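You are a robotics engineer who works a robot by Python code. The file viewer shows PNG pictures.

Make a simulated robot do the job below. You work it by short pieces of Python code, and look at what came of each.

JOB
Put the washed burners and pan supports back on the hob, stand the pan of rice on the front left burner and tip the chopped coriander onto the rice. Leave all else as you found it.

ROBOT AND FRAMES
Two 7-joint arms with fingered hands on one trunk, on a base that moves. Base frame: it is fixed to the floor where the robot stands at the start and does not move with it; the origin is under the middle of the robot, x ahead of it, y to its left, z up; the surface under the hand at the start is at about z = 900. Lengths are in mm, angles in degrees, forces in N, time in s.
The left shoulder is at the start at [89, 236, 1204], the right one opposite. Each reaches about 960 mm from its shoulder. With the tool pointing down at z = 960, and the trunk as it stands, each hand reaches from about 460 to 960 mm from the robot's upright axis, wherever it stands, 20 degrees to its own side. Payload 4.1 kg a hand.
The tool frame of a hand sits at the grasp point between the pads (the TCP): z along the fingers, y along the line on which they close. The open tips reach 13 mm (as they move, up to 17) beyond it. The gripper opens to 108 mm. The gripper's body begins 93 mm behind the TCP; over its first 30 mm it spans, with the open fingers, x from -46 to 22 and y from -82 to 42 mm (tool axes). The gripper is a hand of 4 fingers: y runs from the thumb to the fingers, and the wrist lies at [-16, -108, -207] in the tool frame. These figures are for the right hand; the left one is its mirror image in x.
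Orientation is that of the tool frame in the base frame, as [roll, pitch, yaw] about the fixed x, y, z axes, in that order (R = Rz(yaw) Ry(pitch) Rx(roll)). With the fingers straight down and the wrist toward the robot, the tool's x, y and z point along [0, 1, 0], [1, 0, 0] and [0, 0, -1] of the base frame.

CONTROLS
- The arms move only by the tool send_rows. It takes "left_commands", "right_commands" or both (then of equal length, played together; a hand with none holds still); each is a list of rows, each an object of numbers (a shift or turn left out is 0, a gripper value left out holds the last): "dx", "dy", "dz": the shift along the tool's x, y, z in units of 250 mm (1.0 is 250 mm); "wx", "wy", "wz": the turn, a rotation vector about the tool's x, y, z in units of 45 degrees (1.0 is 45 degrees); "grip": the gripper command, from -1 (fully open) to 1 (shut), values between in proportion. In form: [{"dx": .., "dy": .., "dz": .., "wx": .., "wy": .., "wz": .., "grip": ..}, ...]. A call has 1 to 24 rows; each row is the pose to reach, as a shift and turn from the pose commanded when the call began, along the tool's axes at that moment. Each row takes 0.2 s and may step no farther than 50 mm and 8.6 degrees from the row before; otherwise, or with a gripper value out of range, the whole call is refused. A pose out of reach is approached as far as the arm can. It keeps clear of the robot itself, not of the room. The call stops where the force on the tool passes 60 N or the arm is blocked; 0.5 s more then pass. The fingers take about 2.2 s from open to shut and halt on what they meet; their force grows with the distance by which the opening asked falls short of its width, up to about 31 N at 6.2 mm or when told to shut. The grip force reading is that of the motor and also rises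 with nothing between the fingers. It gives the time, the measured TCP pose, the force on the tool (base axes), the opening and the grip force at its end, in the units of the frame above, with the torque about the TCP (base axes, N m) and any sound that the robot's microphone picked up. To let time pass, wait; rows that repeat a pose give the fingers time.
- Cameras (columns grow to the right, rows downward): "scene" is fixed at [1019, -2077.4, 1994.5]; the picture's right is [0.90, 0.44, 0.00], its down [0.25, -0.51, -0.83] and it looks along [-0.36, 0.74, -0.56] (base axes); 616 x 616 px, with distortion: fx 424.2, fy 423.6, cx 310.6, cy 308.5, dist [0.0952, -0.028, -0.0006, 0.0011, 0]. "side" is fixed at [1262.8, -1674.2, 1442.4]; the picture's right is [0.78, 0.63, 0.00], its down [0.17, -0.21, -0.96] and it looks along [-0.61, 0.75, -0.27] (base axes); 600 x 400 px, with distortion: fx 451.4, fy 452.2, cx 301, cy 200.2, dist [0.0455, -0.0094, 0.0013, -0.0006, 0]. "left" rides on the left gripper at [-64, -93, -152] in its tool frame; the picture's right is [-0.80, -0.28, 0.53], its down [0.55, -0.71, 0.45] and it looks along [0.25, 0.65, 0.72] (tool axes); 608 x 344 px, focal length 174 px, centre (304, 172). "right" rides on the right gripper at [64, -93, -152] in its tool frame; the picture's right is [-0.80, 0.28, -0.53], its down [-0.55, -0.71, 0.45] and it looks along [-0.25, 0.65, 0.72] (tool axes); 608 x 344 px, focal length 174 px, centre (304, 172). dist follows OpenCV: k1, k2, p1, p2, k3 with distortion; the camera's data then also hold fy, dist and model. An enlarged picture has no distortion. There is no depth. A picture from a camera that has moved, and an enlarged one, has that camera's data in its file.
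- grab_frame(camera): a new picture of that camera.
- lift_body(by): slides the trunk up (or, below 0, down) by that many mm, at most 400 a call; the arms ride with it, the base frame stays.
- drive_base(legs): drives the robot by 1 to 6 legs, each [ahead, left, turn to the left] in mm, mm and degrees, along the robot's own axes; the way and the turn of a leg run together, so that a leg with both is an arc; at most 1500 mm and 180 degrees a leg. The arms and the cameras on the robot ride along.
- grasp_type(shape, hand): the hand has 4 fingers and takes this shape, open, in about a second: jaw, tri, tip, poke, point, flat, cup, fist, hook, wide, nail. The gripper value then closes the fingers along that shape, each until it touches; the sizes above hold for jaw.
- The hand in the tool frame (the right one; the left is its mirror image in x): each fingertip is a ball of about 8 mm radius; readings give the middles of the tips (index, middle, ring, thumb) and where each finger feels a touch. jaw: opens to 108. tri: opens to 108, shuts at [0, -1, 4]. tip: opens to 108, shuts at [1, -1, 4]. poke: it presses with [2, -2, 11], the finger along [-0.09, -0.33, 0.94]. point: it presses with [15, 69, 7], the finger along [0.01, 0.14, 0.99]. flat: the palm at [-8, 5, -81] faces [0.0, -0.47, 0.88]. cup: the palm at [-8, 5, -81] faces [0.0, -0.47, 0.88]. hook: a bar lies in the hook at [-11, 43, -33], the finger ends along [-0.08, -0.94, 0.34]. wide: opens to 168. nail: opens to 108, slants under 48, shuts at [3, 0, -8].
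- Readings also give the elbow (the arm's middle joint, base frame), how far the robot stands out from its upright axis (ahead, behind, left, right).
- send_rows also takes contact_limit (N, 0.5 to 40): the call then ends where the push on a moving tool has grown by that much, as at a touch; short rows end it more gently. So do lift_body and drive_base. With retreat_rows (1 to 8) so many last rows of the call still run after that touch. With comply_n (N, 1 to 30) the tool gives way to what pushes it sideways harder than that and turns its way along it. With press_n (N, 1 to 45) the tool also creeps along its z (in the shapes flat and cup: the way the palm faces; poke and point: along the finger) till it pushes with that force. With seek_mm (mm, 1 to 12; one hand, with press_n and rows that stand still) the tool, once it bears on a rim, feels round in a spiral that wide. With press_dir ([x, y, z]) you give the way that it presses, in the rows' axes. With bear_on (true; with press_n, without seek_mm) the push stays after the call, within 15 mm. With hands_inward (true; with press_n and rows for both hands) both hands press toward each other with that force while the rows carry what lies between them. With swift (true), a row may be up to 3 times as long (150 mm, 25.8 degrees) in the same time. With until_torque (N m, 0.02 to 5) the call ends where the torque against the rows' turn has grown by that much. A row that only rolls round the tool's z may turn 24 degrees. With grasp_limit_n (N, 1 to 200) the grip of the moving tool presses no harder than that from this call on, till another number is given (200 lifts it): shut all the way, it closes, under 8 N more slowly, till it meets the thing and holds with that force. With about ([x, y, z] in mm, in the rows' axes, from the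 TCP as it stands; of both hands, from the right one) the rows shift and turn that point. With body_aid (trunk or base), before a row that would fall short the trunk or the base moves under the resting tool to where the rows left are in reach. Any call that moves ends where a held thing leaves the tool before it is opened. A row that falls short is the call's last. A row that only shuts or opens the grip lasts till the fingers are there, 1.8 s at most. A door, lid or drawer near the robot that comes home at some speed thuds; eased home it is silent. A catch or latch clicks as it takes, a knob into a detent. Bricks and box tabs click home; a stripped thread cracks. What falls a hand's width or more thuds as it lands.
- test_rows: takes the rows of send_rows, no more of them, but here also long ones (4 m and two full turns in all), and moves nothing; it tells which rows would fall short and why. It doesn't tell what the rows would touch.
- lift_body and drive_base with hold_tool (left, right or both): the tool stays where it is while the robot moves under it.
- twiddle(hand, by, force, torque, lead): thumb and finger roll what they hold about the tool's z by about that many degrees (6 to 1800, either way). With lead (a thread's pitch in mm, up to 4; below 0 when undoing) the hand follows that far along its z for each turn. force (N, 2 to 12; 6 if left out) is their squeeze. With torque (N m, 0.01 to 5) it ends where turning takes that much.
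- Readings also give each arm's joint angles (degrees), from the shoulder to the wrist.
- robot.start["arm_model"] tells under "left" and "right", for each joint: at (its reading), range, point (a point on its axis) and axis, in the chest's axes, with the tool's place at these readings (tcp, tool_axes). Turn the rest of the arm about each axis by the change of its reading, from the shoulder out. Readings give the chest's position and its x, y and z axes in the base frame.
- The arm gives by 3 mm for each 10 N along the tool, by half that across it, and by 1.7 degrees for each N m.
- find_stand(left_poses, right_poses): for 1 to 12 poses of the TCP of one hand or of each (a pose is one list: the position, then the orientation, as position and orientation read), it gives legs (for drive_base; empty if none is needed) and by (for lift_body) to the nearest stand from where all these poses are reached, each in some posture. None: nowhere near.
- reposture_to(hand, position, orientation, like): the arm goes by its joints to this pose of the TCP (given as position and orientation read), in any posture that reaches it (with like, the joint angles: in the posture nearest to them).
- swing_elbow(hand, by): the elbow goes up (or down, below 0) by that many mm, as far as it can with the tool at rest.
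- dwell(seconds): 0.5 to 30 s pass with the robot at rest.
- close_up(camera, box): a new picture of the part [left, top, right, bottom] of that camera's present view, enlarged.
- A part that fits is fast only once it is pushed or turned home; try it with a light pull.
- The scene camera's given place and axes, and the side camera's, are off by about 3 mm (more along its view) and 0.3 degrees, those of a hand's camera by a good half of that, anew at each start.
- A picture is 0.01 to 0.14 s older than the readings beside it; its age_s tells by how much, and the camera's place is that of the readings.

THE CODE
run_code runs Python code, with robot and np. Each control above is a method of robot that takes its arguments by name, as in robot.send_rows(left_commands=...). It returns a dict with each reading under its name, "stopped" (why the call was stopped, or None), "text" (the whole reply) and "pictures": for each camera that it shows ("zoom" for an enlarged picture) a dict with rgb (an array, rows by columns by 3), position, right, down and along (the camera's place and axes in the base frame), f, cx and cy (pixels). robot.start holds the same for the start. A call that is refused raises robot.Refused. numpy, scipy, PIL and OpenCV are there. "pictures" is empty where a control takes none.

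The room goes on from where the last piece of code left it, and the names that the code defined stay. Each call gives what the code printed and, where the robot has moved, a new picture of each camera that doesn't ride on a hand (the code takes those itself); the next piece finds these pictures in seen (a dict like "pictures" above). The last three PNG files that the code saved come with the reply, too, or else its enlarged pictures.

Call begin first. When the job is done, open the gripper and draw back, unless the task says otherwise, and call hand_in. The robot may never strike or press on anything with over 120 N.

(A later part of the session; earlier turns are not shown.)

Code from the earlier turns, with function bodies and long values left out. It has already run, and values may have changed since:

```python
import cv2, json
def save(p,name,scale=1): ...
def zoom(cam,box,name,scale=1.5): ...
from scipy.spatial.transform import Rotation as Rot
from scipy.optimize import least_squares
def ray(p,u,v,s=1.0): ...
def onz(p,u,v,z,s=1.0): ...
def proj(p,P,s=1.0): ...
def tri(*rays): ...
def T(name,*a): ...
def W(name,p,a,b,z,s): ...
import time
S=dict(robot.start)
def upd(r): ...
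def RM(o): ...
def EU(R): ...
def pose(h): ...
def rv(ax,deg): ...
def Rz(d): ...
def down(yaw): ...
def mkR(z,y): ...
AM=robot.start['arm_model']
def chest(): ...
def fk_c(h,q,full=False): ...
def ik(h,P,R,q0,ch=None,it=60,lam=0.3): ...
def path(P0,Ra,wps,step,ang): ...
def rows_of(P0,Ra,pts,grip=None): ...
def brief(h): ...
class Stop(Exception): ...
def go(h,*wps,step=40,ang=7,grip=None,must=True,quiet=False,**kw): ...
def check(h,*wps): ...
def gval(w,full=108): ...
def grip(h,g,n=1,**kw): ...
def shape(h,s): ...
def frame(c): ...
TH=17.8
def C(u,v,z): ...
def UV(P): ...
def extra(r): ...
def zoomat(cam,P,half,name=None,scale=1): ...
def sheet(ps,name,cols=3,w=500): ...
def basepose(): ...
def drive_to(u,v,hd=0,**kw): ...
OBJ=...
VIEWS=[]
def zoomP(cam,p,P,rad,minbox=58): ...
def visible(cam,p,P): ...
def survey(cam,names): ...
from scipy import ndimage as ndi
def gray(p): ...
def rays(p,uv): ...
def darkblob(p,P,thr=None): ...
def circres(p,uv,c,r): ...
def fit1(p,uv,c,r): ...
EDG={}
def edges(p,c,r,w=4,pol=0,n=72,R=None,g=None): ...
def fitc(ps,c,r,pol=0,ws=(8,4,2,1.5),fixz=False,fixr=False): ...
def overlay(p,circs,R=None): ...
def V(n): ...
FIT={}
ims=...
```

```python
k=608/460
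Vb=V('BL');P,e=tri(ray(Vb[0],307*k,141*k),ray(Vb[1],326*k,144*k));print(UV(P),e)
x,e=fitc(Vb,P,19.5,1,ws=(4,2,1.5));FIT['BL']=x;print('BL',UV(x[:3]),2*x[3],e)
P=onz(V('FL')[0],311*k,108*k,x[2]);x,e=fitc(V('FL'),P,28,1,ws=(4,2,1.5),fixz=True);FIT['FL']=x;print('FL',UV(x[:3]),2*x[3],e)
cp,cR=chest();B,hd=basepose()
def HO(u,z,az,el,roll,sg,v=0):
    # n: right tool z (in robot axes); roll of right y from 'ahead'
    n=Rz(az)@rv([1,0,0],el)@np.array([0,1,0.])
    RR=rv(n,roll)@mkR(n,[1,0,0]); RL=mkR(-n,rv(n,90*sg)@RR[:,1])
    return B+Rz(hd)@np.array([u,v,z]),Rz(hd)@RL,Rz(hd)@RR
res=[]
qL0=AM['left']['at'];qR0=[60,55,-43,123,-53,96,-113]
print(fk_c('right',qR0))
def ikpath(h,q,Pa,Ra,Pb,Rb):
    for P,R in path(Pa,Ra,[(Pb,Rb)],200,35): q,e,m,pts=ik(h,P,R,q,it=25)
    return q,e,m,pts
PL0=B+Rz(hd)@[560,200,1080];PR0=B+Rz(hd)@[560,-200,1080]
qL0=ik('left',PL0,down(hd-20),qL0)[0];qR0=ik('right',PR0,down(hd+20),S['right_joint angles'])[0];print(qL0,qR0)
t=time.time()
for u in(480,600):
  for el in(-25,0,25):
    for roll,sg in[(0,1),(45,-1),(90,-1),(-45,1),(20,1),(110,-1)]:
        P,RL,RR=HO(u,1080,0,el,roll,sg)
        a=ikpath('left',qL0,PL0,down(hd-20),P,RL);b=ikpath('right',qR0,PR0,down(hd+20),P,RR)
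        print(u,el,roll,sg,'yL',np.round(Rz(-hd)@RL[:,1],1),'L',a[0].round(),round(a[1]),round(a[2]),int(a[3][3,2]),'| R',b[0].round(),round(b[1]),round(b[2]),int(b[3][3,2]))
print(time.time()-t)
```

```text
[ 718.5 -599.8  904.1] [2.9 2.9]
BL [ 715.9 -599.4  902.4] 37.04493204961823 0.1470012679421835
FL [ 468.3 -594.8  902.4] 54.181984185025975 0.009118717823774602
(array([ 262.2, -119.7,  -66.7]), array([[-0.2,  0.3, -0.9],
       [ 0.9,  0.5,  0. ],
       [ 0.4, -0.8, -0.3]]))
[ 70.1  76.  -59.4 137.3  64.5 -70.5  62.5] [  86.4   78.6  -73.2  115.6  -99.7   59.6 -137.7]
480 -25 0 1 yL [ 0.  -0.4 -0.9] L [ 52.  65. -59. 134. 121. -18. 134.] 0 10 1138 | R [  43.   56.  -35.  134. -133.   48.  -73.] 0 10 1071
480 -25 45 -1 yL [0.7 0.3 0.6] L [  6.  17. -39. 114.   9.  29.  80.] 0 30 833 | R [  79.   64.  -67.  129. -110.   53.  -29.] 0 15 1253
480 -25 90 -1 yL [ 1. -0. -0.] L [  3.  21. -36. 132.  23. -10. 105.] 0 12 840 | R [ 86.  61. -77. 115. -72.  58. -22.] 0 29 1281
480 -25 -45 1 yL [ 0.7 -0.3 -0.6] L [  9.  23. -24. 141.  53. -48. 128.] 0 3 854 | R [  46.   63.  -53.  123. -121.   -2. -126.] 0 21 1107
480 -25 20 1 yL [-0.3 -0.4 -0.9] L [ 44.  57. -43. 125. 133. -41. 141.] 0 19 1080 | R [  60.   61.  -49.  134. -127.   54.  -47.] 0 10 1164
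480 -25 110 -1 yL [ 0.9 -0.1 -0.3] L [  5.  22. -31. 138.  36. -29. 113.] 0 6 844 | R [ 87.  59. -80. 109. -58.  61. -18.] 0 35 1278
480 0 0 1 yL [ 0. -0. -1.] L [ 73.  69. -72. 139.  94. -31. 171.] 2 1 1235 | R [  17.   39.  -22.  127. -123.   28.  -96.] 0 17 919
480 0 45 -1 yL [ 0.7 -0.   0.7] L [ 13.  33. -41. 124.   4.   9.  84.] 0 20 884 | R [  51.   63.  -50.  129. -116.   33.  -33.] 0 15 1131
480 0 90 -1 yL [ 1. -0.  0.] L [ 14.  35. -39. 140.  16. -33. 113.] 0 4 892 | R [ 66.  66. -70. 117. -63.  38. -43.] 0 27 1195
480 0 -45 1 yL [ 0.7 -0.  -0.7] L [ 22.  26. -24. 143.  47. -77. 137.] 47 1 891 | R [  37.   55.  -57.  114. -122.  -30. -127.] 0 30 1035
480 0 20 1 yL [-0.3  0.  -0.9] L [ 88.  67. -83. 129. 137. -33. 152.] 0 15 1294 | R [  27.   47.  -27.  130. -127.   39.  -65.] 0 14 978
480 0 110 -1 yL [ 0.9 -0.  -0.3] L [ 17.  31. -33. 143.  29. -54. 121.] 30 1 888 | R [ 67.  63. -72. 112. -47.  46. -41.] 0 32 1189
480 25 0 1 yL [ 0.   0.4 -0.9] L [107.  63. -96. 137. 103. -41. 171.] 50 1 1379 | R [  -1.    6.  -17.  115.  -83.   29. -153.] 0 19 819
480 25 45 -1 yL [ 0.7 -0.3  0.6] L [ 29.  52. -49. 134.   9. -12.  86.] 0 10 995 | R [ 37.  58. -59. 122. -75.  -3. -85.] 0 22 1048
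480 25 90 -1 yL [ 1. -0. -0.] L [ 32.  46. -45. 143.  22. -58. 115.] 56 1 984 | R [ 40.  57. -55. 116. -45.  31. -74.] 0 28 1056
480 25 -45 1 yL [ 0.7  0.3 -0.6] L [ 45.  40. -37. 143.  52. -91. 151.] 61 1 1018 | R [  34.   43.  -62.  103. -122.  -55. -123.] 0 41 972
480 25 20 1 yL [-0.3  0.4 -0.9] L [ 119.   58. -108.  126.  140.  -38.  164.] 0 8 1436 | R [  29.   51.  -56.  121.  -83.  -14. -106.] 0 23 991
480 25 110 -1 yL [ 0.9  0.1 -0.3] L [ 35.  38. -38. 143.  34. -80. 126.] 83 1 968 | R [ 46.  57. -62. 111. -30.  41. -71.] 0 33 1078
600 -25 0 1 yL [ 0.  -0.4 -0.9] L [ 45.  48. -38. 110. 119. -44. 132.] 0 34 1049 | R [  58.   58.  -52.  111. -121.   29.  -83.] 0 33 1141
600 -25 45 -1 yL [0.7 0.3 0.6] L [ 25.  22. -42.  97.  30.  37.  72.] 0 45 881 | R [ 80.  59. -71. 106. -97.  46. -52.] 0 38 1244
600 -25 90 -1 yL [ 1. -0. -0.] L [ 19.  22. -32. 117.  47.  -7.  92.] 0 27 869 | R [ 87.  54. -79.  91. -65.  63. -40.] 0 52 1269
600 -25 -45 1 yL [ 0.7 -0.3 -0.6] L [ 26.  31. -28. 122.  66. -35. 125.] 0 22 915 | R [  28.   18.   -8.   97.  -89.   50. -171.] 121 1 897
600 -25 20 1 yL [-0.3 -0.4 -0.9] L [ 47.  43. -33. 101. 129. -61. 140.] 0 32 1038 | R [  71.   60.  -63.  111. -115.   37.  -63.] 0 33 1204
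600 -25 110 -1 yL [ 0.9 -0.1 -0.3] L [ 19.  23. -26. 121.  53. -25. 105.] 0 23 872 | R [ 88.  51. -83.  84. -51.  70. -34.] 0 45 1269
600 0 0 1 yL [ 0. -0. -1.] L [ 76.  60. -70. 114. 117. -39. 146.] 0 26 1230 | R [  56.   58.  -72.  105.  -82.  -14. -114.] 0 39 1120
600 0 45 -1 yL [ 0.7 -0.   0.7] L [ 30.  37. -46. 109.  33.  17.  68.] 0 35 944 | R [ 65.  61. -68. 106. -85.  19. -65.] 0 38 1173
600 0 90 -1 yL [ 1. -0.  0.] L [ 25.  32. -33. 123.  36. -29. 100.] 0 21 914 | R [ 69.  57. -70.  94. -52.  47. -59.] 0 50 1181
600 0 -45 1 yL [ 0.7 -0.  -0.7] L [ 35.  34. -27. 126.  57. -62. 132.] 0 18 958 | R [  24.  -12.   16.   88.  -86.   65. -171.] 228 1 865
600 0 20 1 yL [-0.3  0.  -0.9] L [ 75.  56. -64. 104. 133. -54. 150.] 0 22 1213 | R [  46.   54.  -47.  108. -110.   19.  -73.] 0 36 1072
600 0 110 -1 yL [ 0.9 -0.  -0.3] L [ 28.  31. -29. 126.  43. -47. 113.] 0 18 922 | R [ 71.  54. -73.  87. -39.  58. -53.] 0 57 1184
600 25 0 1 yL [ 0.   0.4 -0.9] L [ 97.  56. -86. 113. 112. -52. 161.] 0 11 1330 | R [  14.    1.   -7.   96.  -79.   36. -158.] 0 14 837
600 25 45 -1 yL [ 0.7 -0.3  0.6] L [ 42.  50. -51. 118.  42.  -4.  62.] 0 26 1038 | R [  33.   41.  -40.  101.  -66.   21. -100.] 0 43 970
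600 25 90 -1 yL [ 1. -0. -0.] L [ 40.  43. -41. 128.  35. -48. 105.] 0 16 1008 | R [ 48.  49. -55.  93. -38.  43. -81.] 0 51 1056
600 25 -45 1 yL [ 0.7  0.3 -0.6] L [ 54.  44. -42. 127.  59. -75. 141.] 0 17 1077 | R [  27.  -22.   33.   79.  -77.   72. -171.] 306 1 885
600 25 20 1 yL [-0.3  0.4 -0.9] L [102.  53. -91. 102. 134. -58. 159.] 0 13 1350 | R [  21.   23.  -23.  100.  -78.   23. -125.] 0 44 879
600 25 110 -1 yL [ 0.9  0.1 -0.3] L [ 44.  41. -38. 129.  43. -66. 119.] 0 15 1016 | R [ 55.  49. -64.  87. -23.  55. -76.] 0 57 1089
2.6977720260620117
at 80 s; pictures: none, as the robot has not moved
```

```python
shape('right','tri');grip('right',0.25)
go('right',(C(520,-450,1060),down(TH+15)),(C(500,-200,1060),down(TH+20)),(C(500,-200,945),None))
brief('right')
r=go('right',(C(500,-200,910),None),step=2,contact_limit=2,must=False);brief('right');print(r['text'])
z=zoomat('side',pose('right')[0],60,'z1.png')
go('right',(C(500,-200,1060),None))
```

```text
right P [536.7 -36.2 941.9] O [179.9   0.  127.5] F [-0.3 -1.2 -0.6] T [-0.01, -0.03, 0.02] w 41.3 gf 0.1 q [  65   29  -54  104 -138   86 -124]
  > right_touch: [[14.3, 29.0, 13.0], -, -, -]
  > stopped in row 12 (right hand): the force on the tool changed by as much as was asked; the commanded pose now lies on the row's line, as far along as the tool got
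right P [538.2 -37.3 922.6] O [179.8  -0.1 127.5] F [-0.3  0.2 -0.5] T [0.02, 0.01, -0.03] w 41.3 gf 0.0 q [  63   29  -54  103 -140   84 -125]
time_s: 90.8
left_position: [509.4, 111.2, 1169.9]
left_orientation: [-179.8, 0.0, 107.7]
left_contact_force: [-0.8, -0.1, -0.2]
left_wrist_torque: [-0.01, -0.05, -0.02]
left_grip_width: 107.4
left_grip_force: 0.0
left_shape: jaw
left_fingertips: [[-8.6, 60.7, 3.9], [9.5, 62.1, 3.6], [27.8, 61.2, 0.2], [6.6, -61.6, 2.3]]
left_joint angles: [71.6, 63.1, -41.9, 129.0, 67.7, -99.7, 73.5]
left_elbow: [197.3, 331.0, 1235.2]
right_position: [538.2, -37.3, 922.6]
right_orientation: [179.8, -0.1, 127.5]
right_contact_force: [-0.3, 0.2, -0.5]
right_wrist_torque: [0.02, 0.01, -0.03]
right_grip_width: 41.3
right_grip_force: 0.0
right_shape: tri
right_fingertips: [[9.1, 27.8, 4.7], [-9.4, 28.7, 4.7], [-26.9, -7.8, -59.2], [-2.2, -29.3, 1.9]]
right_touch: [[14.3, 29.0, 13.0], -, -, -]
right_joint angles: [63.4, 29.0, -54.5, 103.1, -139.6, 84.5, -124.6]
right_elbow: [515.4, -445.1, 1087.7]
right joints allow a turn about the tool's z of: [310.0, -40.0]
trunk travel left (down, up): [-713.0, 227.0]
robot x, y, heading: [3.1, -261.5, 17.8]
stands out: [681.0, 289.0, 581.0, 400.0]
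chest position: [4.3, -257.3, 1206.9]
chest axes: [[0.9529, 0.3034, -0.0044], [-0.3034, 0.9529, -0.0009], [0.0039, 0.0022, 1.0]]
stopped in row 12 (right hand): the force on the tool changed by as much as was asked; the commanded pose now lies on the row's line, as far along as the tool got
at 92 s; pictures: scene, side, z1.png
```

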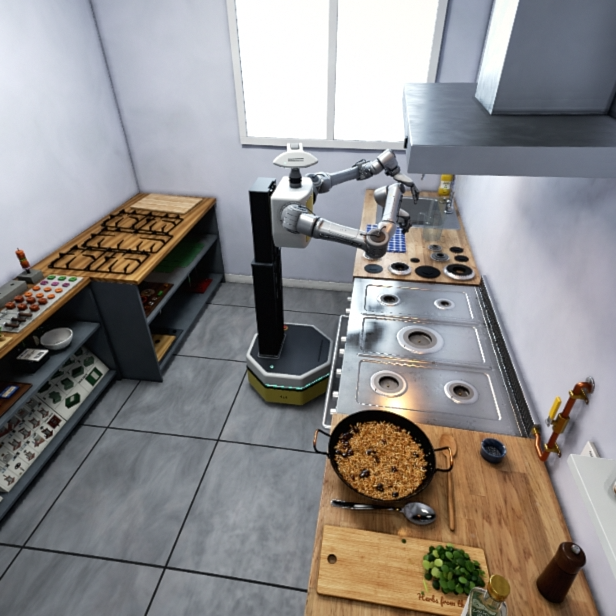

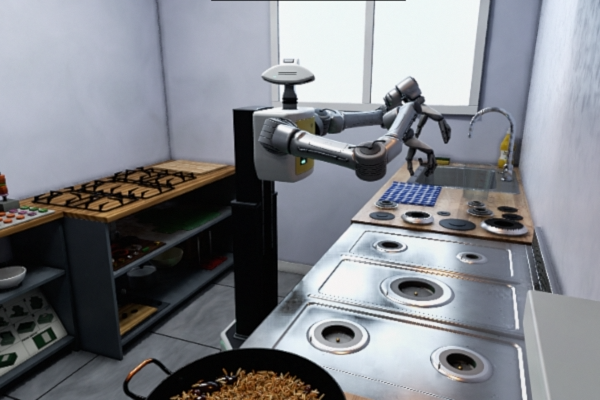

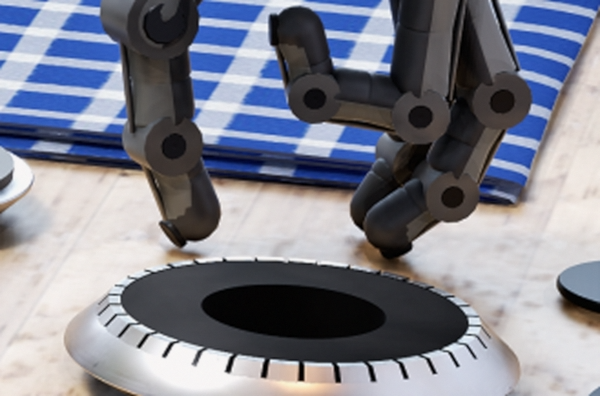

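```python
ZC=910.
go('right',(C(480,-420,1090),down(TH+15)))
drive_to(-90,-780)
OBJ.update(FL=(468,-595,902,45),BL=(716,-599,902,40),CC=(590,-880,902,70),FR=(465,-1165,902,55),BR=(715,-1165,902,45))
HB=['FL','BL','CC','FR','BR'];ims=[]
for (u,v,z,yaw) in [(560,-1000,1070,10),(640,-900,1070,-10),(450,-1230,1100,0),(640,-1240,1080,0)]:
    go('right',(C(u,v,z),down(TH+yaw))); ims.append(survey('right',HB))
go('right',(C(480,-1130,1120),down(TH+10)))
for (u,v,z,yaw) in [(480,-480,1070,-10),(620,-500,1060,-10),(600,-720,1060,-20),(700,-800,1060,0)]:
    go('left',(C(u,v,z),down(TH+yaw))); ims.append(survey('left',HB))
brief('right');brief('left')
sheet(ims,'s.png',2,500)
```

```text
base [ -93.  -779.6] -0.6
['BL', 'CC']
['BL', 'CC']
['CC', 'FR']
['BR']
['FL', 'CC']
['FL', 'BL']
['CC', 'BR']
['CC']
right P [ 803.3 -928.6 1118.2] O [179.8   0.3 117.7] F [ 0.7 -0.4  0. ] T [0.0, 0.02, 0.0] w 41.5 gf 0.1 q [  57   88  -39  108  -96   68 -153]
left P [ 913.9 -549.3 1064.5] O [-179.9    0.2  107.7] F [-0.7  0.2  0.6] T [0.02, -0.02, 0.01] w 107.7 gf 0.1 q [ 80  22 -58  75  45 -84  64]
at 113 s; pictures: scene, side, s.png
```

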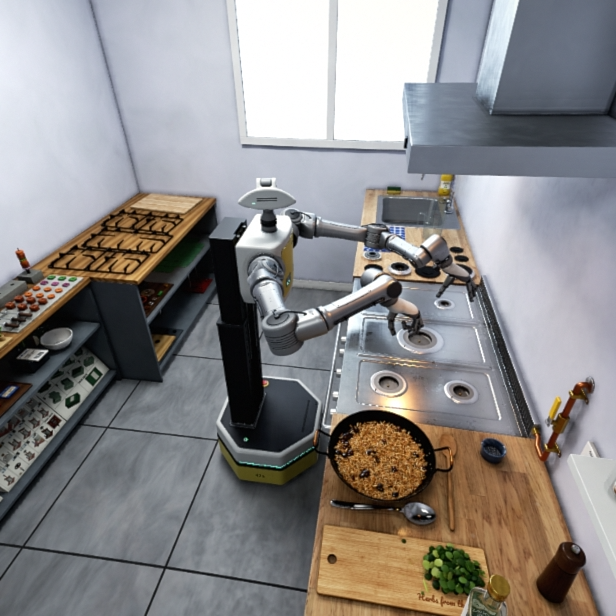

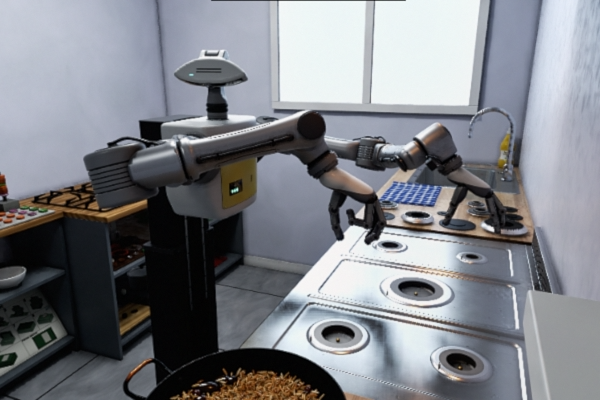

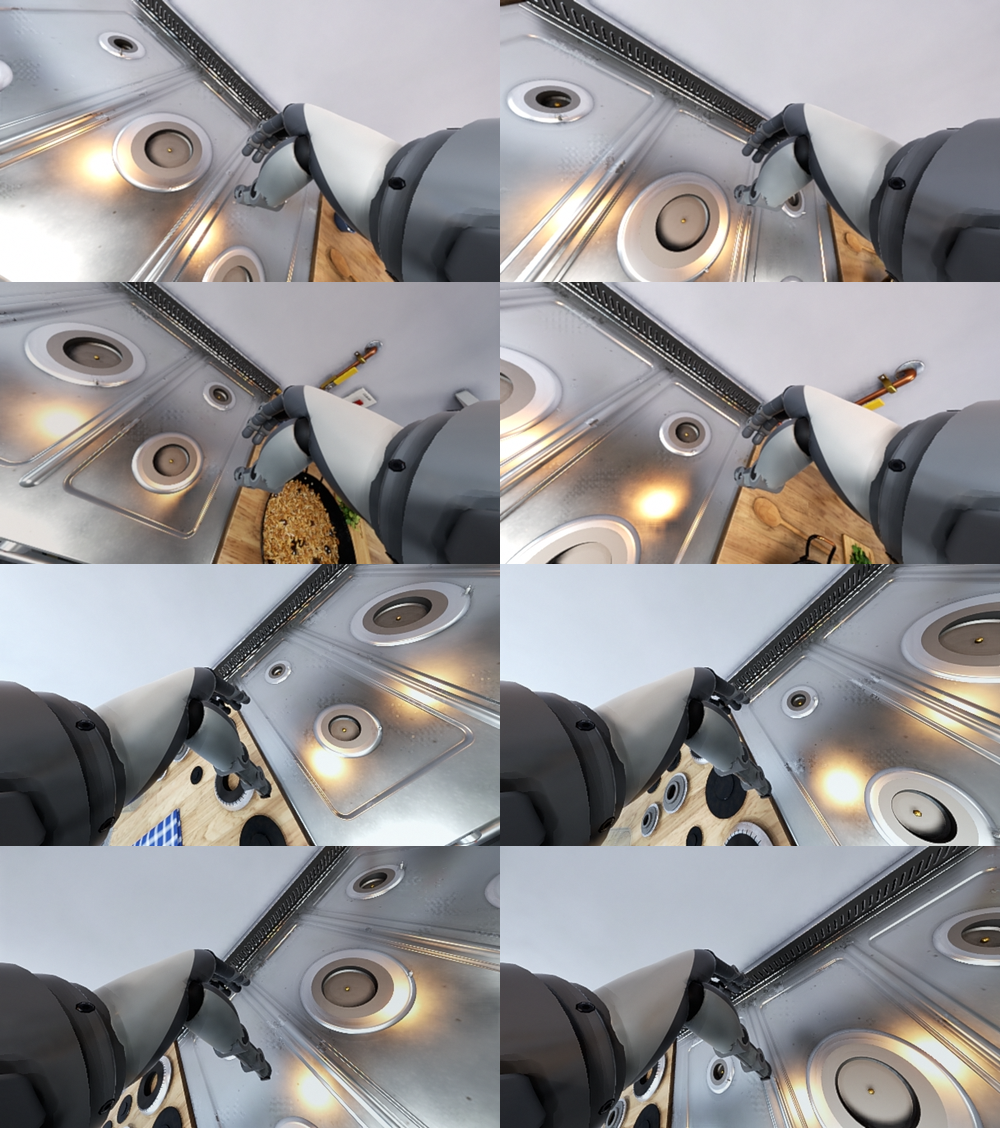

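```python
def coarse(p,c,r,span=20,pol=1):
    g=gray(p);a=np.linspace(0,2*np.pi,40,endpoint=False);d=np.stack([np.cos(a),np.sin(a),0*a],1);best=(-1e9,None)
    for dx in np.arange(-span,span+.1,1):
        for dy in np.arange(-span,span+.1,1):
            cc=c+[dx,dy,0];uo=proj(p,cc+d*(r+1.2));ui=proj(p,cc+d*(r-1.2))
            s=pol*(ndi.map_coordinates(g,uo.T[::-1],order=1,mode='nearest')-ndi.map_coordinates(g,ui.T[::-1],order=1,mode='nearest'))
            s=np.clip(s,-25,25).mean()
            if s>best[0]:best=(s,cc)
    return best[1]
ims=[]
for n,r in [('FL',27),('BL',18.5),('CC',47),('FR',35),('BR',27)]:
    u,v,z,_=OBJ[n];cs=[]
    for p in V(n):
        c=coarse(p,C(u,v,902),r);x,e=fitc([p],c,r,1,ws=(2,1.5),fixz=True);cs.append(x)
        print('   ',n,p['cam'],UV(x[:3]),round(2*x[3],1),round(e,2))
    x0=np.median(cs,0);x,e=fitc(V(n),x0[:3],x0[3],1,ws=(3,2,1.5),fixz=len(cs)<2);FIT[n]=x;print(n,UV(x[:3]),round(2*x[3],1),round(e,2))
    ims+=[overlay(p,[x]) for p in V(n)[-2:]]
sheet(ims,'s.png',3,400)
```

```text
FL right [ 468.4 -594.8  902. ] 54.2 0.02
    FL left [ 469.  -593.5  902. ] 54.9 0.0
    FL left [ 467.9 -594.5  902. ] 55.1 0.01
FL [ 468.2 -594.3  903.3] 54.6 0.26
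    BL right [ 716.2 -599.2  902. ] 37.2 0.03
    BL right [ 716.  -599.6  902. ] 37.0 0.0
    BL right [ 716.9 -598.5  902. ] 37.3 0.03
    BL right [ 717.2 -600.7  902. ] 37.2 0.03
    BL left [ 717.1 -599.6  902. ] 37.4 0.0
BL [ 716.1 -599.5  902.8] 37.1 0.31
    CC right [ 587.4 -875.6  902. ] 93.7 0.05
    CC right [ 588.8 -875.6  902. ] 93.0 0.02
    CC right [ 587.3 -876.1  902. ] 93.2 0.05
    CC left [ 587.7 -873.3  902. ] 93.6 0.04
    CC left [ 588.2 -874.   902. ] 94.0 0.01
    CC left [ 588. -874.  902.] 93.6 0.0
CC [ 588.4 -874.9  900.5] 93.9 0.27
    FR right [  459.  -1150.5   902. ] 71.5 0.04
FR [  459.  -1150.6   902. ] 71.4 0.04
    BR right [  707.5 -1156.    902. ] 54.9 0.02
    BR left [  706.9 -1154.9   902. ] 55.0 0.04
BR [  707.7 -1156.    901.2] 55.1 0.14
at 113 s; pictures: s.png
```

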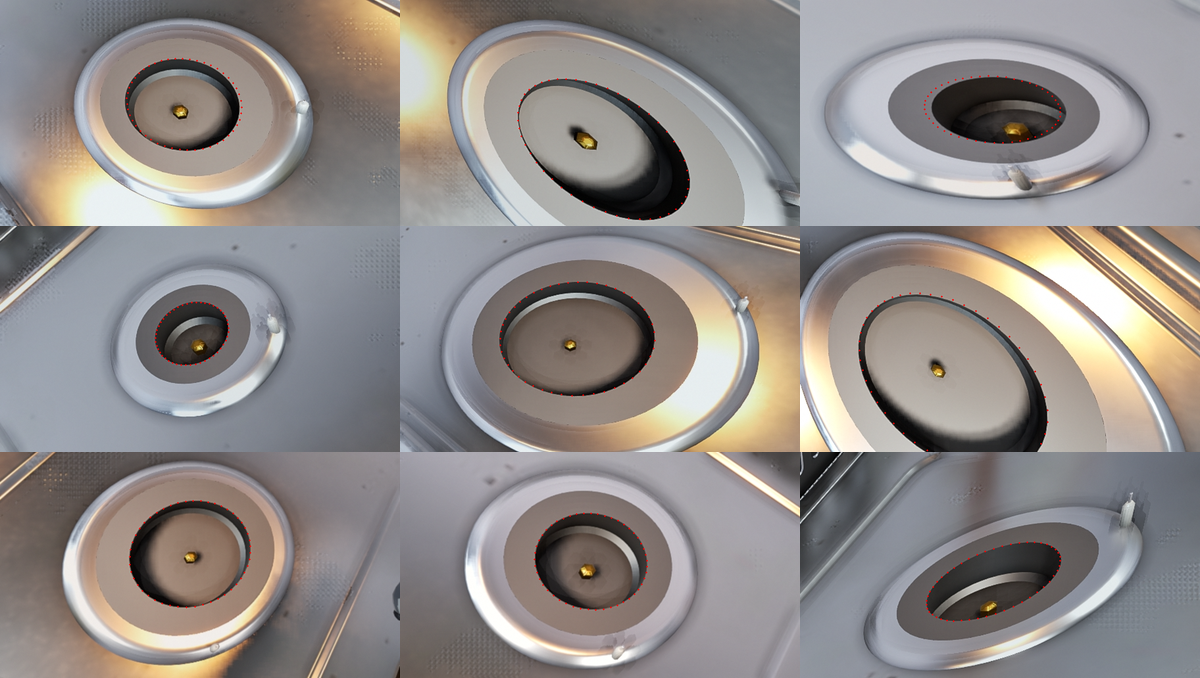

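```python
def rel(u,v,z):
    B,hd=basepose(); return B+Rz(hd)@np.array([u,v,z],float)
def fine(h,P,R=None,tol=0.6,n=3,**kw):
    R=pose(h)[1] if R is None else R
    for i in range(n):
        p,r=pose(h)
        if np.linalg.norm(p-P)<tol and np.degrees(Rot.from_matrix(r.T@R).magnitude())<0.4:break
        go(h,(P,R),**kw)
def tips(h):
    P,R=pose(h);return np.array(S[h+'_fingertips'])@R.T+P
go('left',(rel(560,200,1120),down(TH-30)))
go('right',(rel(500,-380,1150),down(TH)))
drive_to(-90,-480)
shape('left','wide');grip('left',gval(142,168))
cL=np.r_[FIT['crownL'][:2],0]
Rg=down(TH-90)
Pg=cL-Rg@[9.3,0,0]
check('left',(Pg+[0,0,1020],Rg),(Pg+[0,0,919],Rg))
go('left',(Pg+[0,0,1020],Rg),(Pg+[0,0,965],Rg));fine('left',Pg+[0,0,965],Rg);brief('left')
p=frame('left');z=zoomP('left',p,cL+[0,0,932],90)
x,e=fitc([z],cL+[0,0,932.5],46,1,ws=(4,2,1.5),fixz=True);print(UV(x[:3]),2*x[3],e)
sheet([overlay(z,[x]),zoomat('side',cL+[0,0,950],110)],'s.png',2,600)
```

```text
base [ -92.1 -484.4] -0.9
every row is in reach
left fingertips at the last pose, as now bent (base frame): [[605.0, -237.0, 927.0], [623.0, -233.0, 925.0], [640.0, -227.0, 930.0], [575.0, -84.0, 925.0]]
left P [ 589.9 -161.8  965. ] O [-179.9    0.2   18. ] F [-0.3 -0.9 -0.8] T [0.03, -0.01, -0.01] w 140.7 gf 0.0 q [ 52  53 -40 108  96 -75 -32]
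[ 523.6 -336.7  932.5] 92.6147664389119 0.09238046649429776
at 126 s; pictures: scene, side, s.png
```

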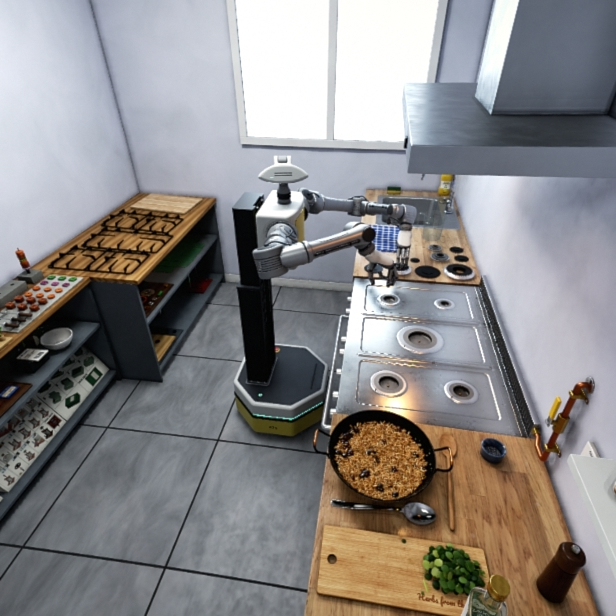

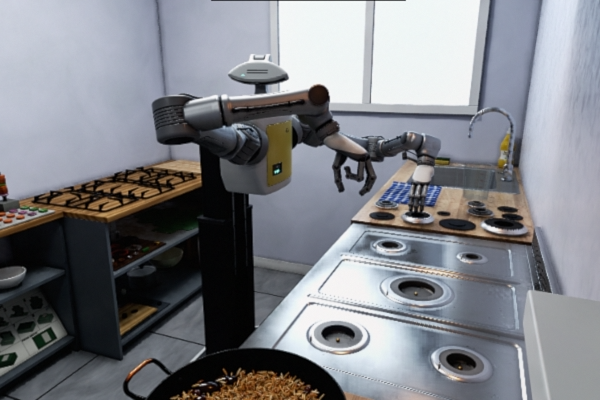

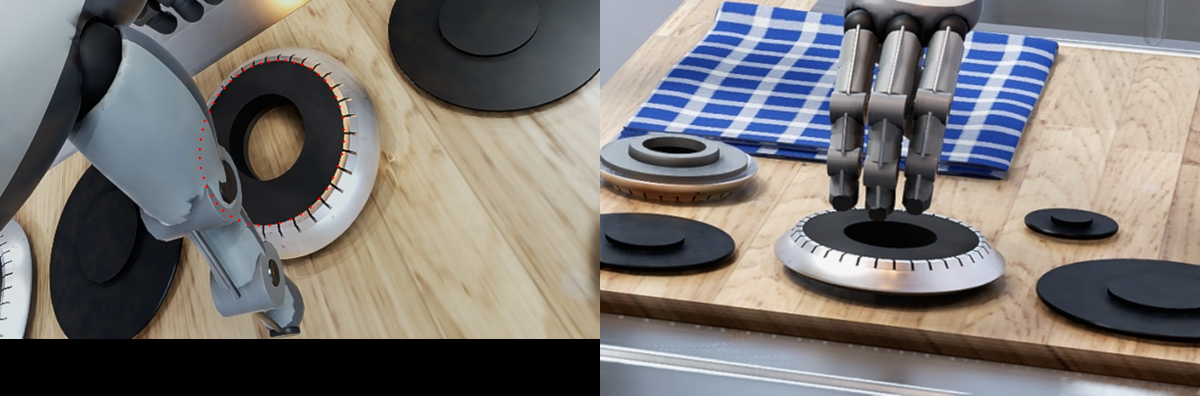

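```python
for p in V('crownL'):
    x,e=fitc([p],C(521,-334,932.5),46,1,ws=(4,2,1.5),fixz=True);print(UV(x[:3]),round(2*x[3],1),round(e,2))
z['name']='crownL';VIEWS.append(z)
cL=C(522.5,-335.5,0);Pg=cL-Rg@[9.3,0,0]
go('left',(Pg+[0,0,935],Rg),step=15)
r=go('left',(Pg+[0,0,919.5],Rg),step=4,contact_limit=3,must=False);fine('left',Pg+[0,0,919.5],Rg,contact_limit=3,must=False);brief('left')
grip('left',gval(128,168),grasp_limit_n=14);print(tips('left')[:,2])
grip('left',1,grasp_limit_n=14);brief('left');print(S['left_fingertips'],tips('left')[:,2])
a=zoomat('side',cL+[0,0,920],70)
go('left',(pose('left')[0]+[0,0,32],None),step=8);brief('left');print(S['left_fingertips'])
b=zoomat('side',cL+[0,0,945],70)
p=frame('left');z=zoomP('left',p,cL+[0,0,960],90)
sheet([a,b,z],'s.png',2,600)
```

```text
[ 519.6 -334.9  932.5] 91.5 0.01
[ 520.6 -334.3  932.5] 91.2 0.02
[ 519.9 -333.2  932.5] 90.9 0.04
left P [ 591.1 -162.6  919.7] O [-179.9   -0.1   17.7] F [-0.1 -0.3 -0.5] T [0.02, 0.01, -0.01] w 140.7 gf 0.0 q [ 49  51 -42 107  92 -72 -35]
[919.9 921.1 925.4 922.9]
  > left_touch: [-, [9.3, 68.3, 11.4], [26.1, 55.5, 0.2], [6.9, -60.4, 0.0]]
left P [ 592.5 -164.   920.1] O [179.5  -0.3  17.7] F [ 1.1 -1.5  5.4] T [-0.34, -0.18, 0.0] w 117.6 gf 0.0 q [ 49  51 -42 107  92 -72 -35]
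[[-8.5, 66.1, 1.2], [10.1, 66.1, 3.5], [27.3, 60.9, 0.5], [8.1, -69.1, -1.8]] [919.4 917.2 920.3 921.3]
left P [ 590.3 -163.   948.7] O [-179.8   -0.1   17.8] F [-0.8  0.1  0. ] T [0.01, 0.0, 0.0] w 85.6 gf 0.0 q [ 51  52 -41 108  94 -74 -33]
[[-9.2, 49.7, 4.5], [10.0, 48.7, 3.7], [26.7, 58.3, -0.2], [5.6, -45.9, 2.7]]
at 133 s; pictures: scene, side, s.png
```

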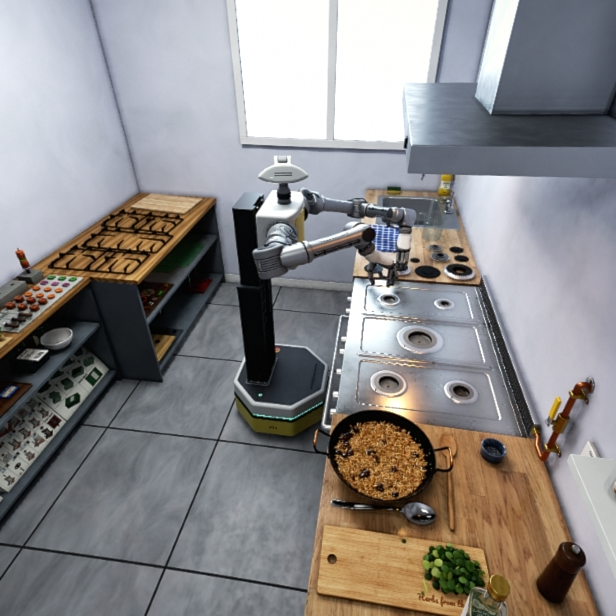

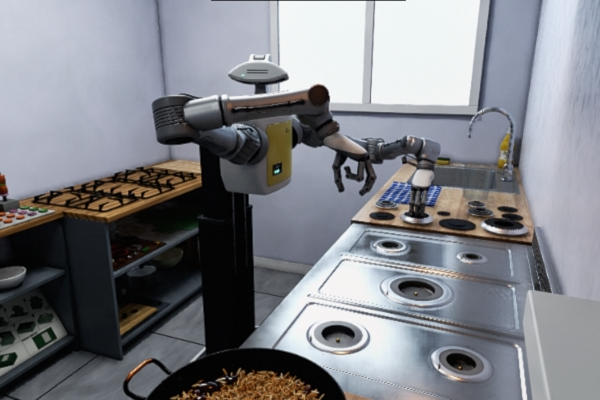

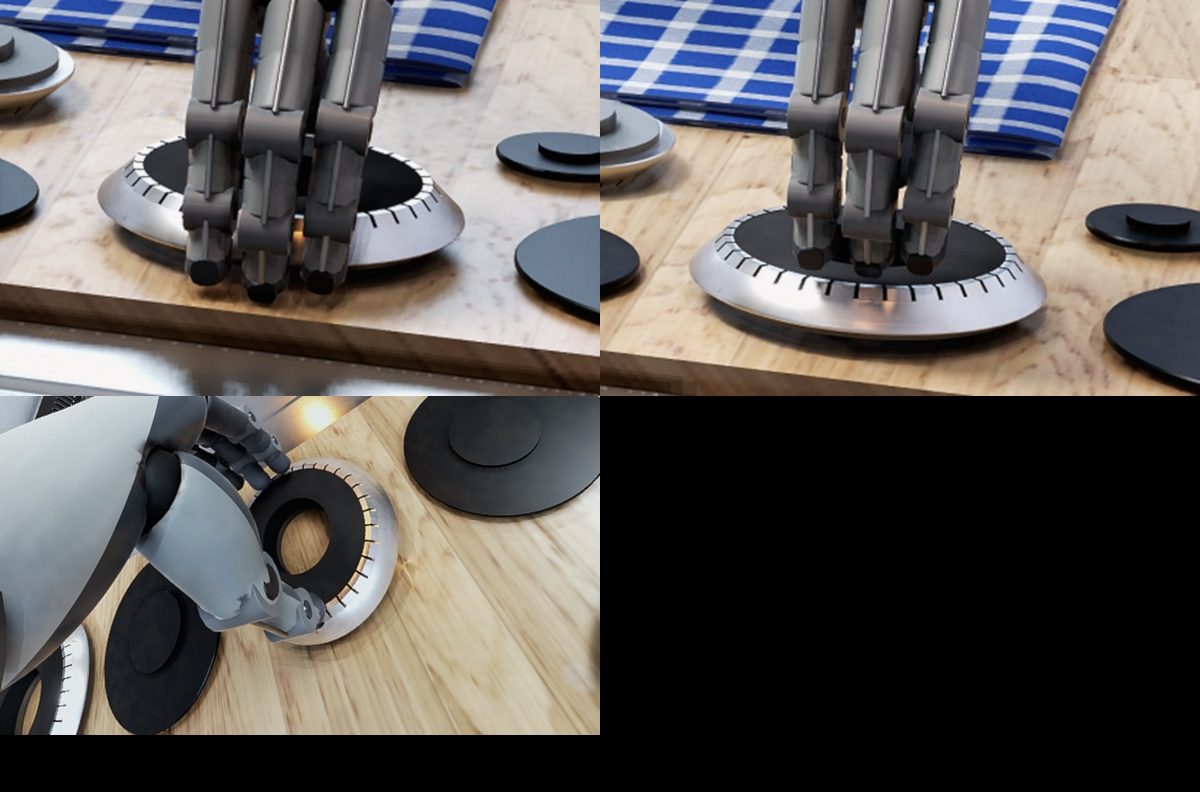

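```python
r=upd(robot.dwell(seconds=0.5));brief('left');print(S['left_fingertips'])
go('left',(pose('left')[0]+[0,0,15],None))
grip('left',gval(142,168),2);brief('left')
p=frame('left');z=zoomP('left',p,cL+[0,0,932],90)
x,e=fitc([z],cL+[0,0,932.5],46,1,ws=(6,4,2,1.5),fixz=True);print(UV(x[:3]),2*x[3],e)
cL=np.r_[x[:2],0]+C(-1.5,1.2,0);Pg=cL-Rg@[9.3,0,0]
go('left',(Pg+[0,0,935],Rg),step=15)
go('left',(Pg+[0,0,921],Rg),step=4,contact_limit=3,must=False);fine('left',Pg+[0,0,921],Rg,contact_limit=3,must=False);brief('left')
for i in range(5):
    r=grip('left',1,grasp_limit_n=14);print(r['time_s'],S['left_grip_width'],S['left_grip_force'],S['left_contact_force'],S['left_fingertips'])
```

```text
left P [ 590.3 -163.1  948.4] O [-179.8   -0.1   17.8] F [ 0.2 -0.1  0. ] T [0.0, -0.01, 0.02] w 0.0 gf 0.0 q [ 51  52 -41 108  94 -74 -33]
[[-8.6, 6.0, 4.9], [9.5, 4.2, 4.3], [28.0, 11.4, 0.3], [0.5, -11.6, 2.8]]
left P [ 590.6 -162.6  964. ] O [-179.8    0.    17.8] F [-0.6  0.1  0.4] T [0.02, 0.02, 0.04] w 142.6 gf 0.0 q [ 52  52 -40 108  95 -75 -32]
[ 520.3 -339.2  932.5] 91.98683251746911 0.11927694284833379
left P [ 587.6 -166.5  920.5] O [179.7   0.1  17.8] F [ 0.5 -0.3  0.1] T [-0.01, -0.02, 0.03] w 142.6 gf 0.0 q [ 48  51 -42 108  92 -72 -34]
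  > left_touch: [[-8.9, 57.0, 1.0], [11.0, 62.0, 4.1], [26.3, 56.3, 1.1], [7.0, -60.3, 1.1]]
143.1 112.6 13.7 [-1.3, 1.5, 3.4] [[-8.6, 62.9, 3.4], [9.0, 64.4, 3.0], [27.9, 60.7, 0.4], [8.1, -65.1, 0.0]]
  > left_touch: [[-8.0, 58.4, 1.4], [10.1, 60.1, 1.4], [26.4, 56.0, 1.0], [7.4, -60.3, 1.5]]
143.8 105.7 13.9 [-0.6, 0.2, 3.8] [[-8.6, 62.9, 3.4], [9.0, 64.4, 3.0], [27.9, 60.7, 0.4], [8.1, -65.1, 0.0]]
  > left_touch: [[-7.6, 56.6, 1.2], [9.7, 60.1, 1.3], [26.4, 56.2, 0.2], [6.9, -59.5, 2.1]]
144.5 106.0 14.3 [0.1, 1.2, 3.6] [[-8.6, 62.9, 3.4], [8.6, 64.4, 2.3], [27.3, 61.1, -0.5], [8.1, -65.1, 0.0]]
  > left_touch: [[-7.9, 56.9, 1.2], [10.7, 60.2, 0.3], [25.5, 55.6, 1.8], [6.8, -59.3, 1.7]]
145.2 106.1 13.4 [-0.1, 1.1, 3.7] [[-8.6, 62.9, 3.4], [8.6, 64.4, 2.3], [27.3, 61.1, -0.5], [8.1, -65.1, 0.0]]
  > left_touch: [[-8.6, 58.1, 1.4], [10.0, 61.3, 1.3], [26.1, 57.2, 1.2], [7.1, -58.5, 2.3]]
145.9 106.1 13.8 [0.1, 2.1, 5.2] [[-9.1, 63.8, 3.1], [8.6, 64.4, 2.3], [26.9, 62.4, 0.3], [8.1, -63.6, 0.8]]
at 146 s; pictures: scene, side, 208_zoom.png
```

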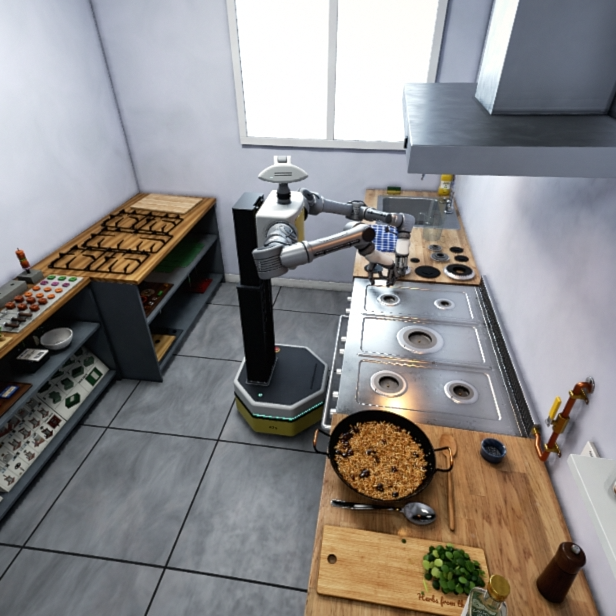

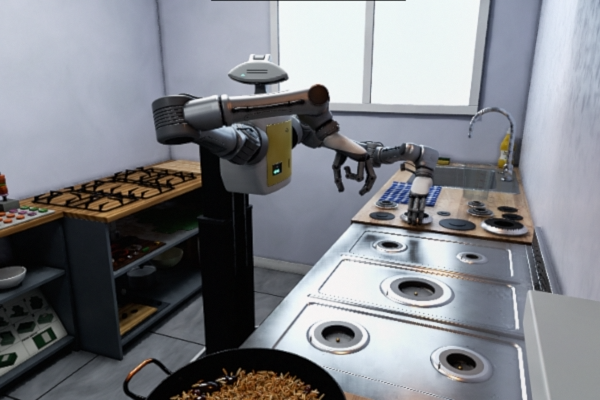

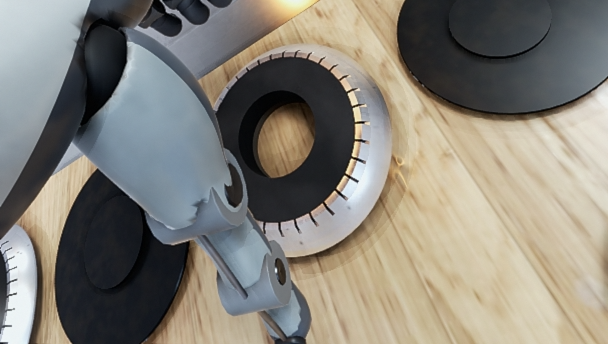

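```python
go('left',(pose('left')[0]+[0,0,35],None),step=5);brief('left');print(S['left_fingertips'])
r=upd(robot.dwell(seconds=1.0));extra(r);brief('left')
def inhand(h,c0,r,pol,ws=(5,3,2,1.5),name=None,rad=None):
    P,R=pose(h);p=frame(h);c=P+R@np.array(c0,float);z=zoomP(h,p,c,rad or r+30)
    x,e=fitc([z],c,r,pol,ws=ws,fixr=True)
    print('inhand',R.T@(x[:3]-P),round(e,2));return R.T@(x[:3]-P),overlay(z,[x])
ch,im=inhand('left',[9.3,0,-11],45.9,1)
b=zoomat('side',pose('left')[0],80)
sheet([im,b],'s.png',2,600)
```

```text
> stopped in row 7 (left hand): the held thing left the tool; the commanded pose is now the measured one
left P [ 588.9 -166.2  954.5] O [-179.8    0.2   17.8] F [-0.2  0.1 -0.3] T [0.03, -0.01, -0.03] w 36.4 gf 14.2 q [ 51  52 -40 109  94 -74 -32]
Traceback (most recent call last):
  File "code20", line 2, in <module>
    go('left',(pose('left')[0]+[0,0,35],None),step=5);brief('left');print(S['left_fingertips'])
    ~~^^^^^^^^^^^^^^^^^^^^^^^^^^^^^^^^^^^^^^^^^^^^^^^
  File "code6", line 79, in go
    if must: brief(h); raise Stop(r['stopped'])
                       ^^^^^^^^^^^^^^^^^^^^^^^^
Stop: stopped in row 7 (left hand): the held thing left the tool; the commanded pose is now the measured one
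at 148 s; pictures: scene, side
```

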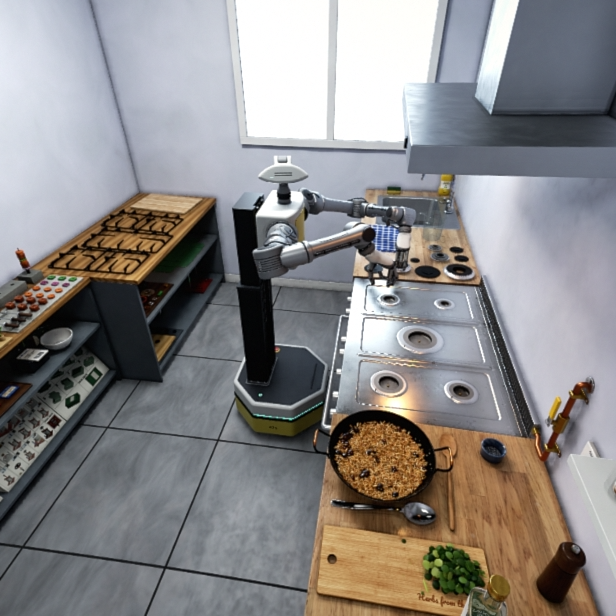

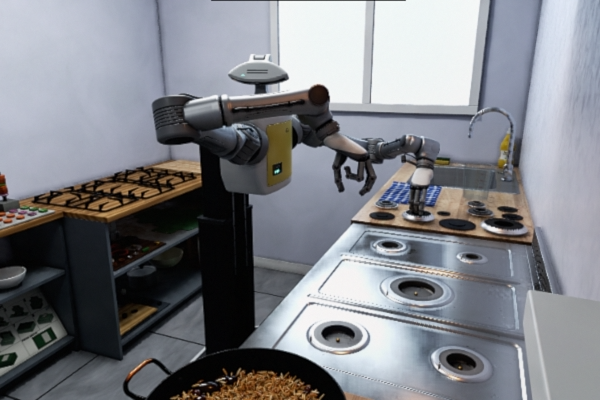

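```python
go('left',(pose('left')[0]+[0,0,15],None))
grip('left',gval(142,168),2);brief('left')
p=frame('left');z=zoomP('left',p,cL+[0,0,932],90)
x,e=fitc([z],coarse(z,cL+[0,0,932.5],46),46,1,ws=(3,2,1.5),fixz=True);print(UV(x[:3]),2*x[3],e)
b=zoomat('side',cL+[0,0,920],70)
sheet([overlay(z,[x]),b],'s.png',2,600)
```

```text
left P [ 587.2 -166.1  970. ] O [-179.8    0.2   17.8] F [ 1.1 -0.4 -0.5] T [-0.04, -0.03, 0.0] w 143.1 gf 0.1 q [ 52  52 -40 109  95 -75 -31]
[ 518.  -313.4  932.5] 91.81453499200187 0.5372227828239744
at 151 s; pictures: scene, side, s.png
```

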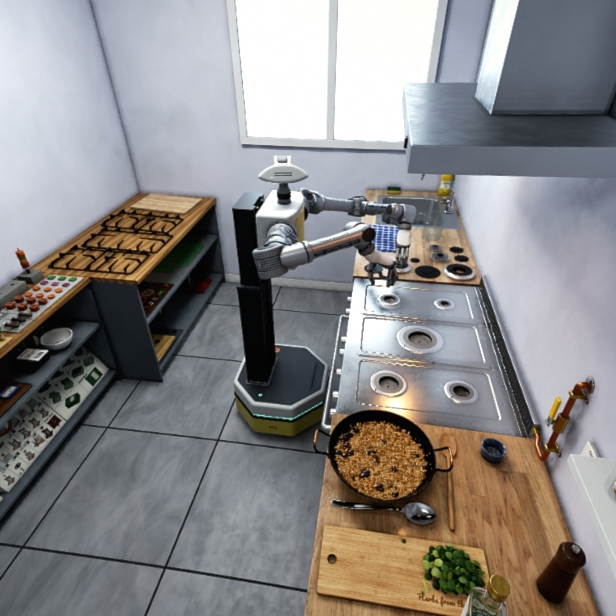

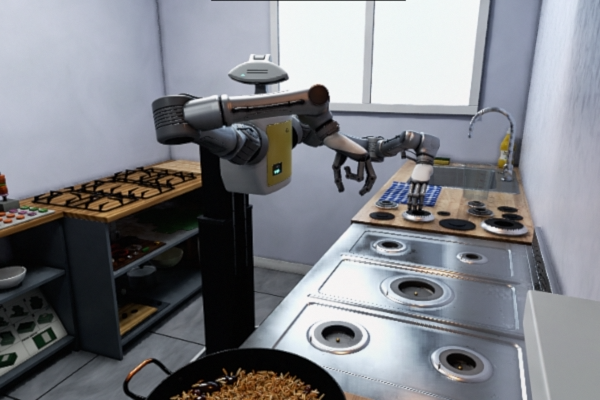

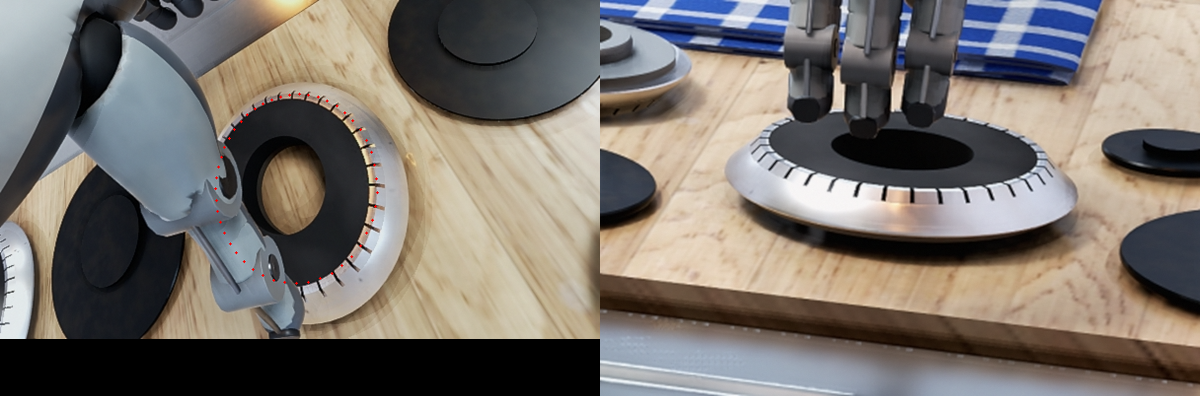

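```python
cL=C(518,-316,932);CAL=[]
def calview(h,R,t):
    P=cL-R@np.array(t,float)
    go(h,(P,R));upd(robot.dwell(seconds=0.5));p=frame(h);z=zoomP(h,p,cL,70)
    z['tool']=pose(h);CAL.append(z)
grip('left',-0.3)
go('left',(pose('left')[0]+[0,0,50],None))
for yaw,tx,ty,t in [(-90,0,0,(-40,0,70)),(-130,0,0,(-50,0,70)),(-90,0,0,(-90,30,140)),(-45,0,0,(-40,0,70)),(0,0,0,(-40,0,70)),(20,0,0,(-90,30,140)),(-30,20,0,(-50,0,90)),(-60,-20,0,(-50,0,90)),(-45,0,20,(-50,0,100)),(-45,0,-20,(-50,0,100))]:
    calview('left',down(TH+yaw)@rv([1,0,0],tx)@rv([0,1,0],ty),t)
go('left',(rel(520,420,1120),down(TH-30)));brief('left')
grip('right',-1)
go('right',(rel(560,0,1100),down(TH)))
for yaw,tx,ty,t in [(0,0,0,(40,0,70)),(40,0,0,(50,0,70)),(60,0,0,(60,0,90)),(0,0,0,(90,30,140)),(-30,0,0,(40,0,70)),(20,20,0,(50,0,90)),(20,-20,0,(50,0,90)),(20,0,20,(50,0,100)),(20,0,-20,(50,0,100))]:
    calview('right',down(TH+yaw)@rv([1,0,0],tx)@rv([0,1,0],ty),t)
brief('right')
go('right',(rel(560,0,1100),down(TH)),(rel(500,-380,1150),down(TH)))
for z in CAL:
    x,e=fitc([z],coarse(z,cL,45.7,10),45.7,1,ws=(2,1.5,1),fixz=True);z['e']=edges(z,x[:3],x[3],1,1)
    k=np.abs(circres(z,z['e'],x[:3],x[3]))<0.3;z['e']=z['e'][k];z['x']=x
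    print(z['cam'],UV(x[:3]),round(2*x[3],1),round(e,2),k.sum())
sheet([overlay(z,[z['x']]) for z in CAL],'s.png',5,280)
```

```text
left P [ 432.9   64.  1122.6] O [179.9  -0.1  77.7] F [-1.   0.2  0.5] T [0.0, 0.02, -0.02] w 108.7 gf 0.1 q [ 22 110 -16 126 104 -47   8]
  > right hand out of reach, approached as far as the arm can: row 3 (row 3: joint 7 at its end (1 is at the shoulder); short by 9.0 mm and 6.0 degrees)
right P [ 596.8 -152.6 1043.9] O [180.   20.  127.5] F [0.2 0.4 0.1] T [-0.01, -0.01, 0.03] w 106.0 gf 0.1 q [ 104   14  -83   76 -117   81 -119]
left [ 522.3 -312.2  932. ] 92.0 0.06 70
left [ 520.1 -313.4  932. ] 91.8 0.07 71
left [ 521.3 -312.6  932. ] 91.9 0.04 72
left [ 521.2 -310.4  932. ] 91.8 0.07 71
left [ 520.3 -310.   932. ] 92.3 0.05 70
left [ 520.5 -308.9  932. ] 92.0 0.05 70
left [ 521.1 -310.7  932. ] 92.0 0.02 72
left [ 522.5 -311.8  932. ] 92.5 0.07 71
left [ 523.2 -309.2  932. ] 92.6 0.07 71
left [ 520.9 -310.2  932. ] 91.4 0.07 72
right [ 518.8 -310.7  932. ] 91.7 0.05 71
right [ 519.5 -309.3  932. ] 91.4 0.07 72
right [ 520.1 -310.2  932. ] 91.4 0.05 72
right [ 520.3 -311.4  932. ] 91.6 0.07 70
right [ 519.4 -311.4  932. ] 91.3 0.07 72
right [ 519.9 -311.2  932. ] 91.6 0.04 72
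right [ 520.8 -310.   932. ] 91.5 0.07 71
right [ 520.9 -311.   932. ] 91.1 0.08 71
right [ 519.5 -311.   932. ] 91.7 0.05 70
at 209 s; pictures: scene, side, s.png
```

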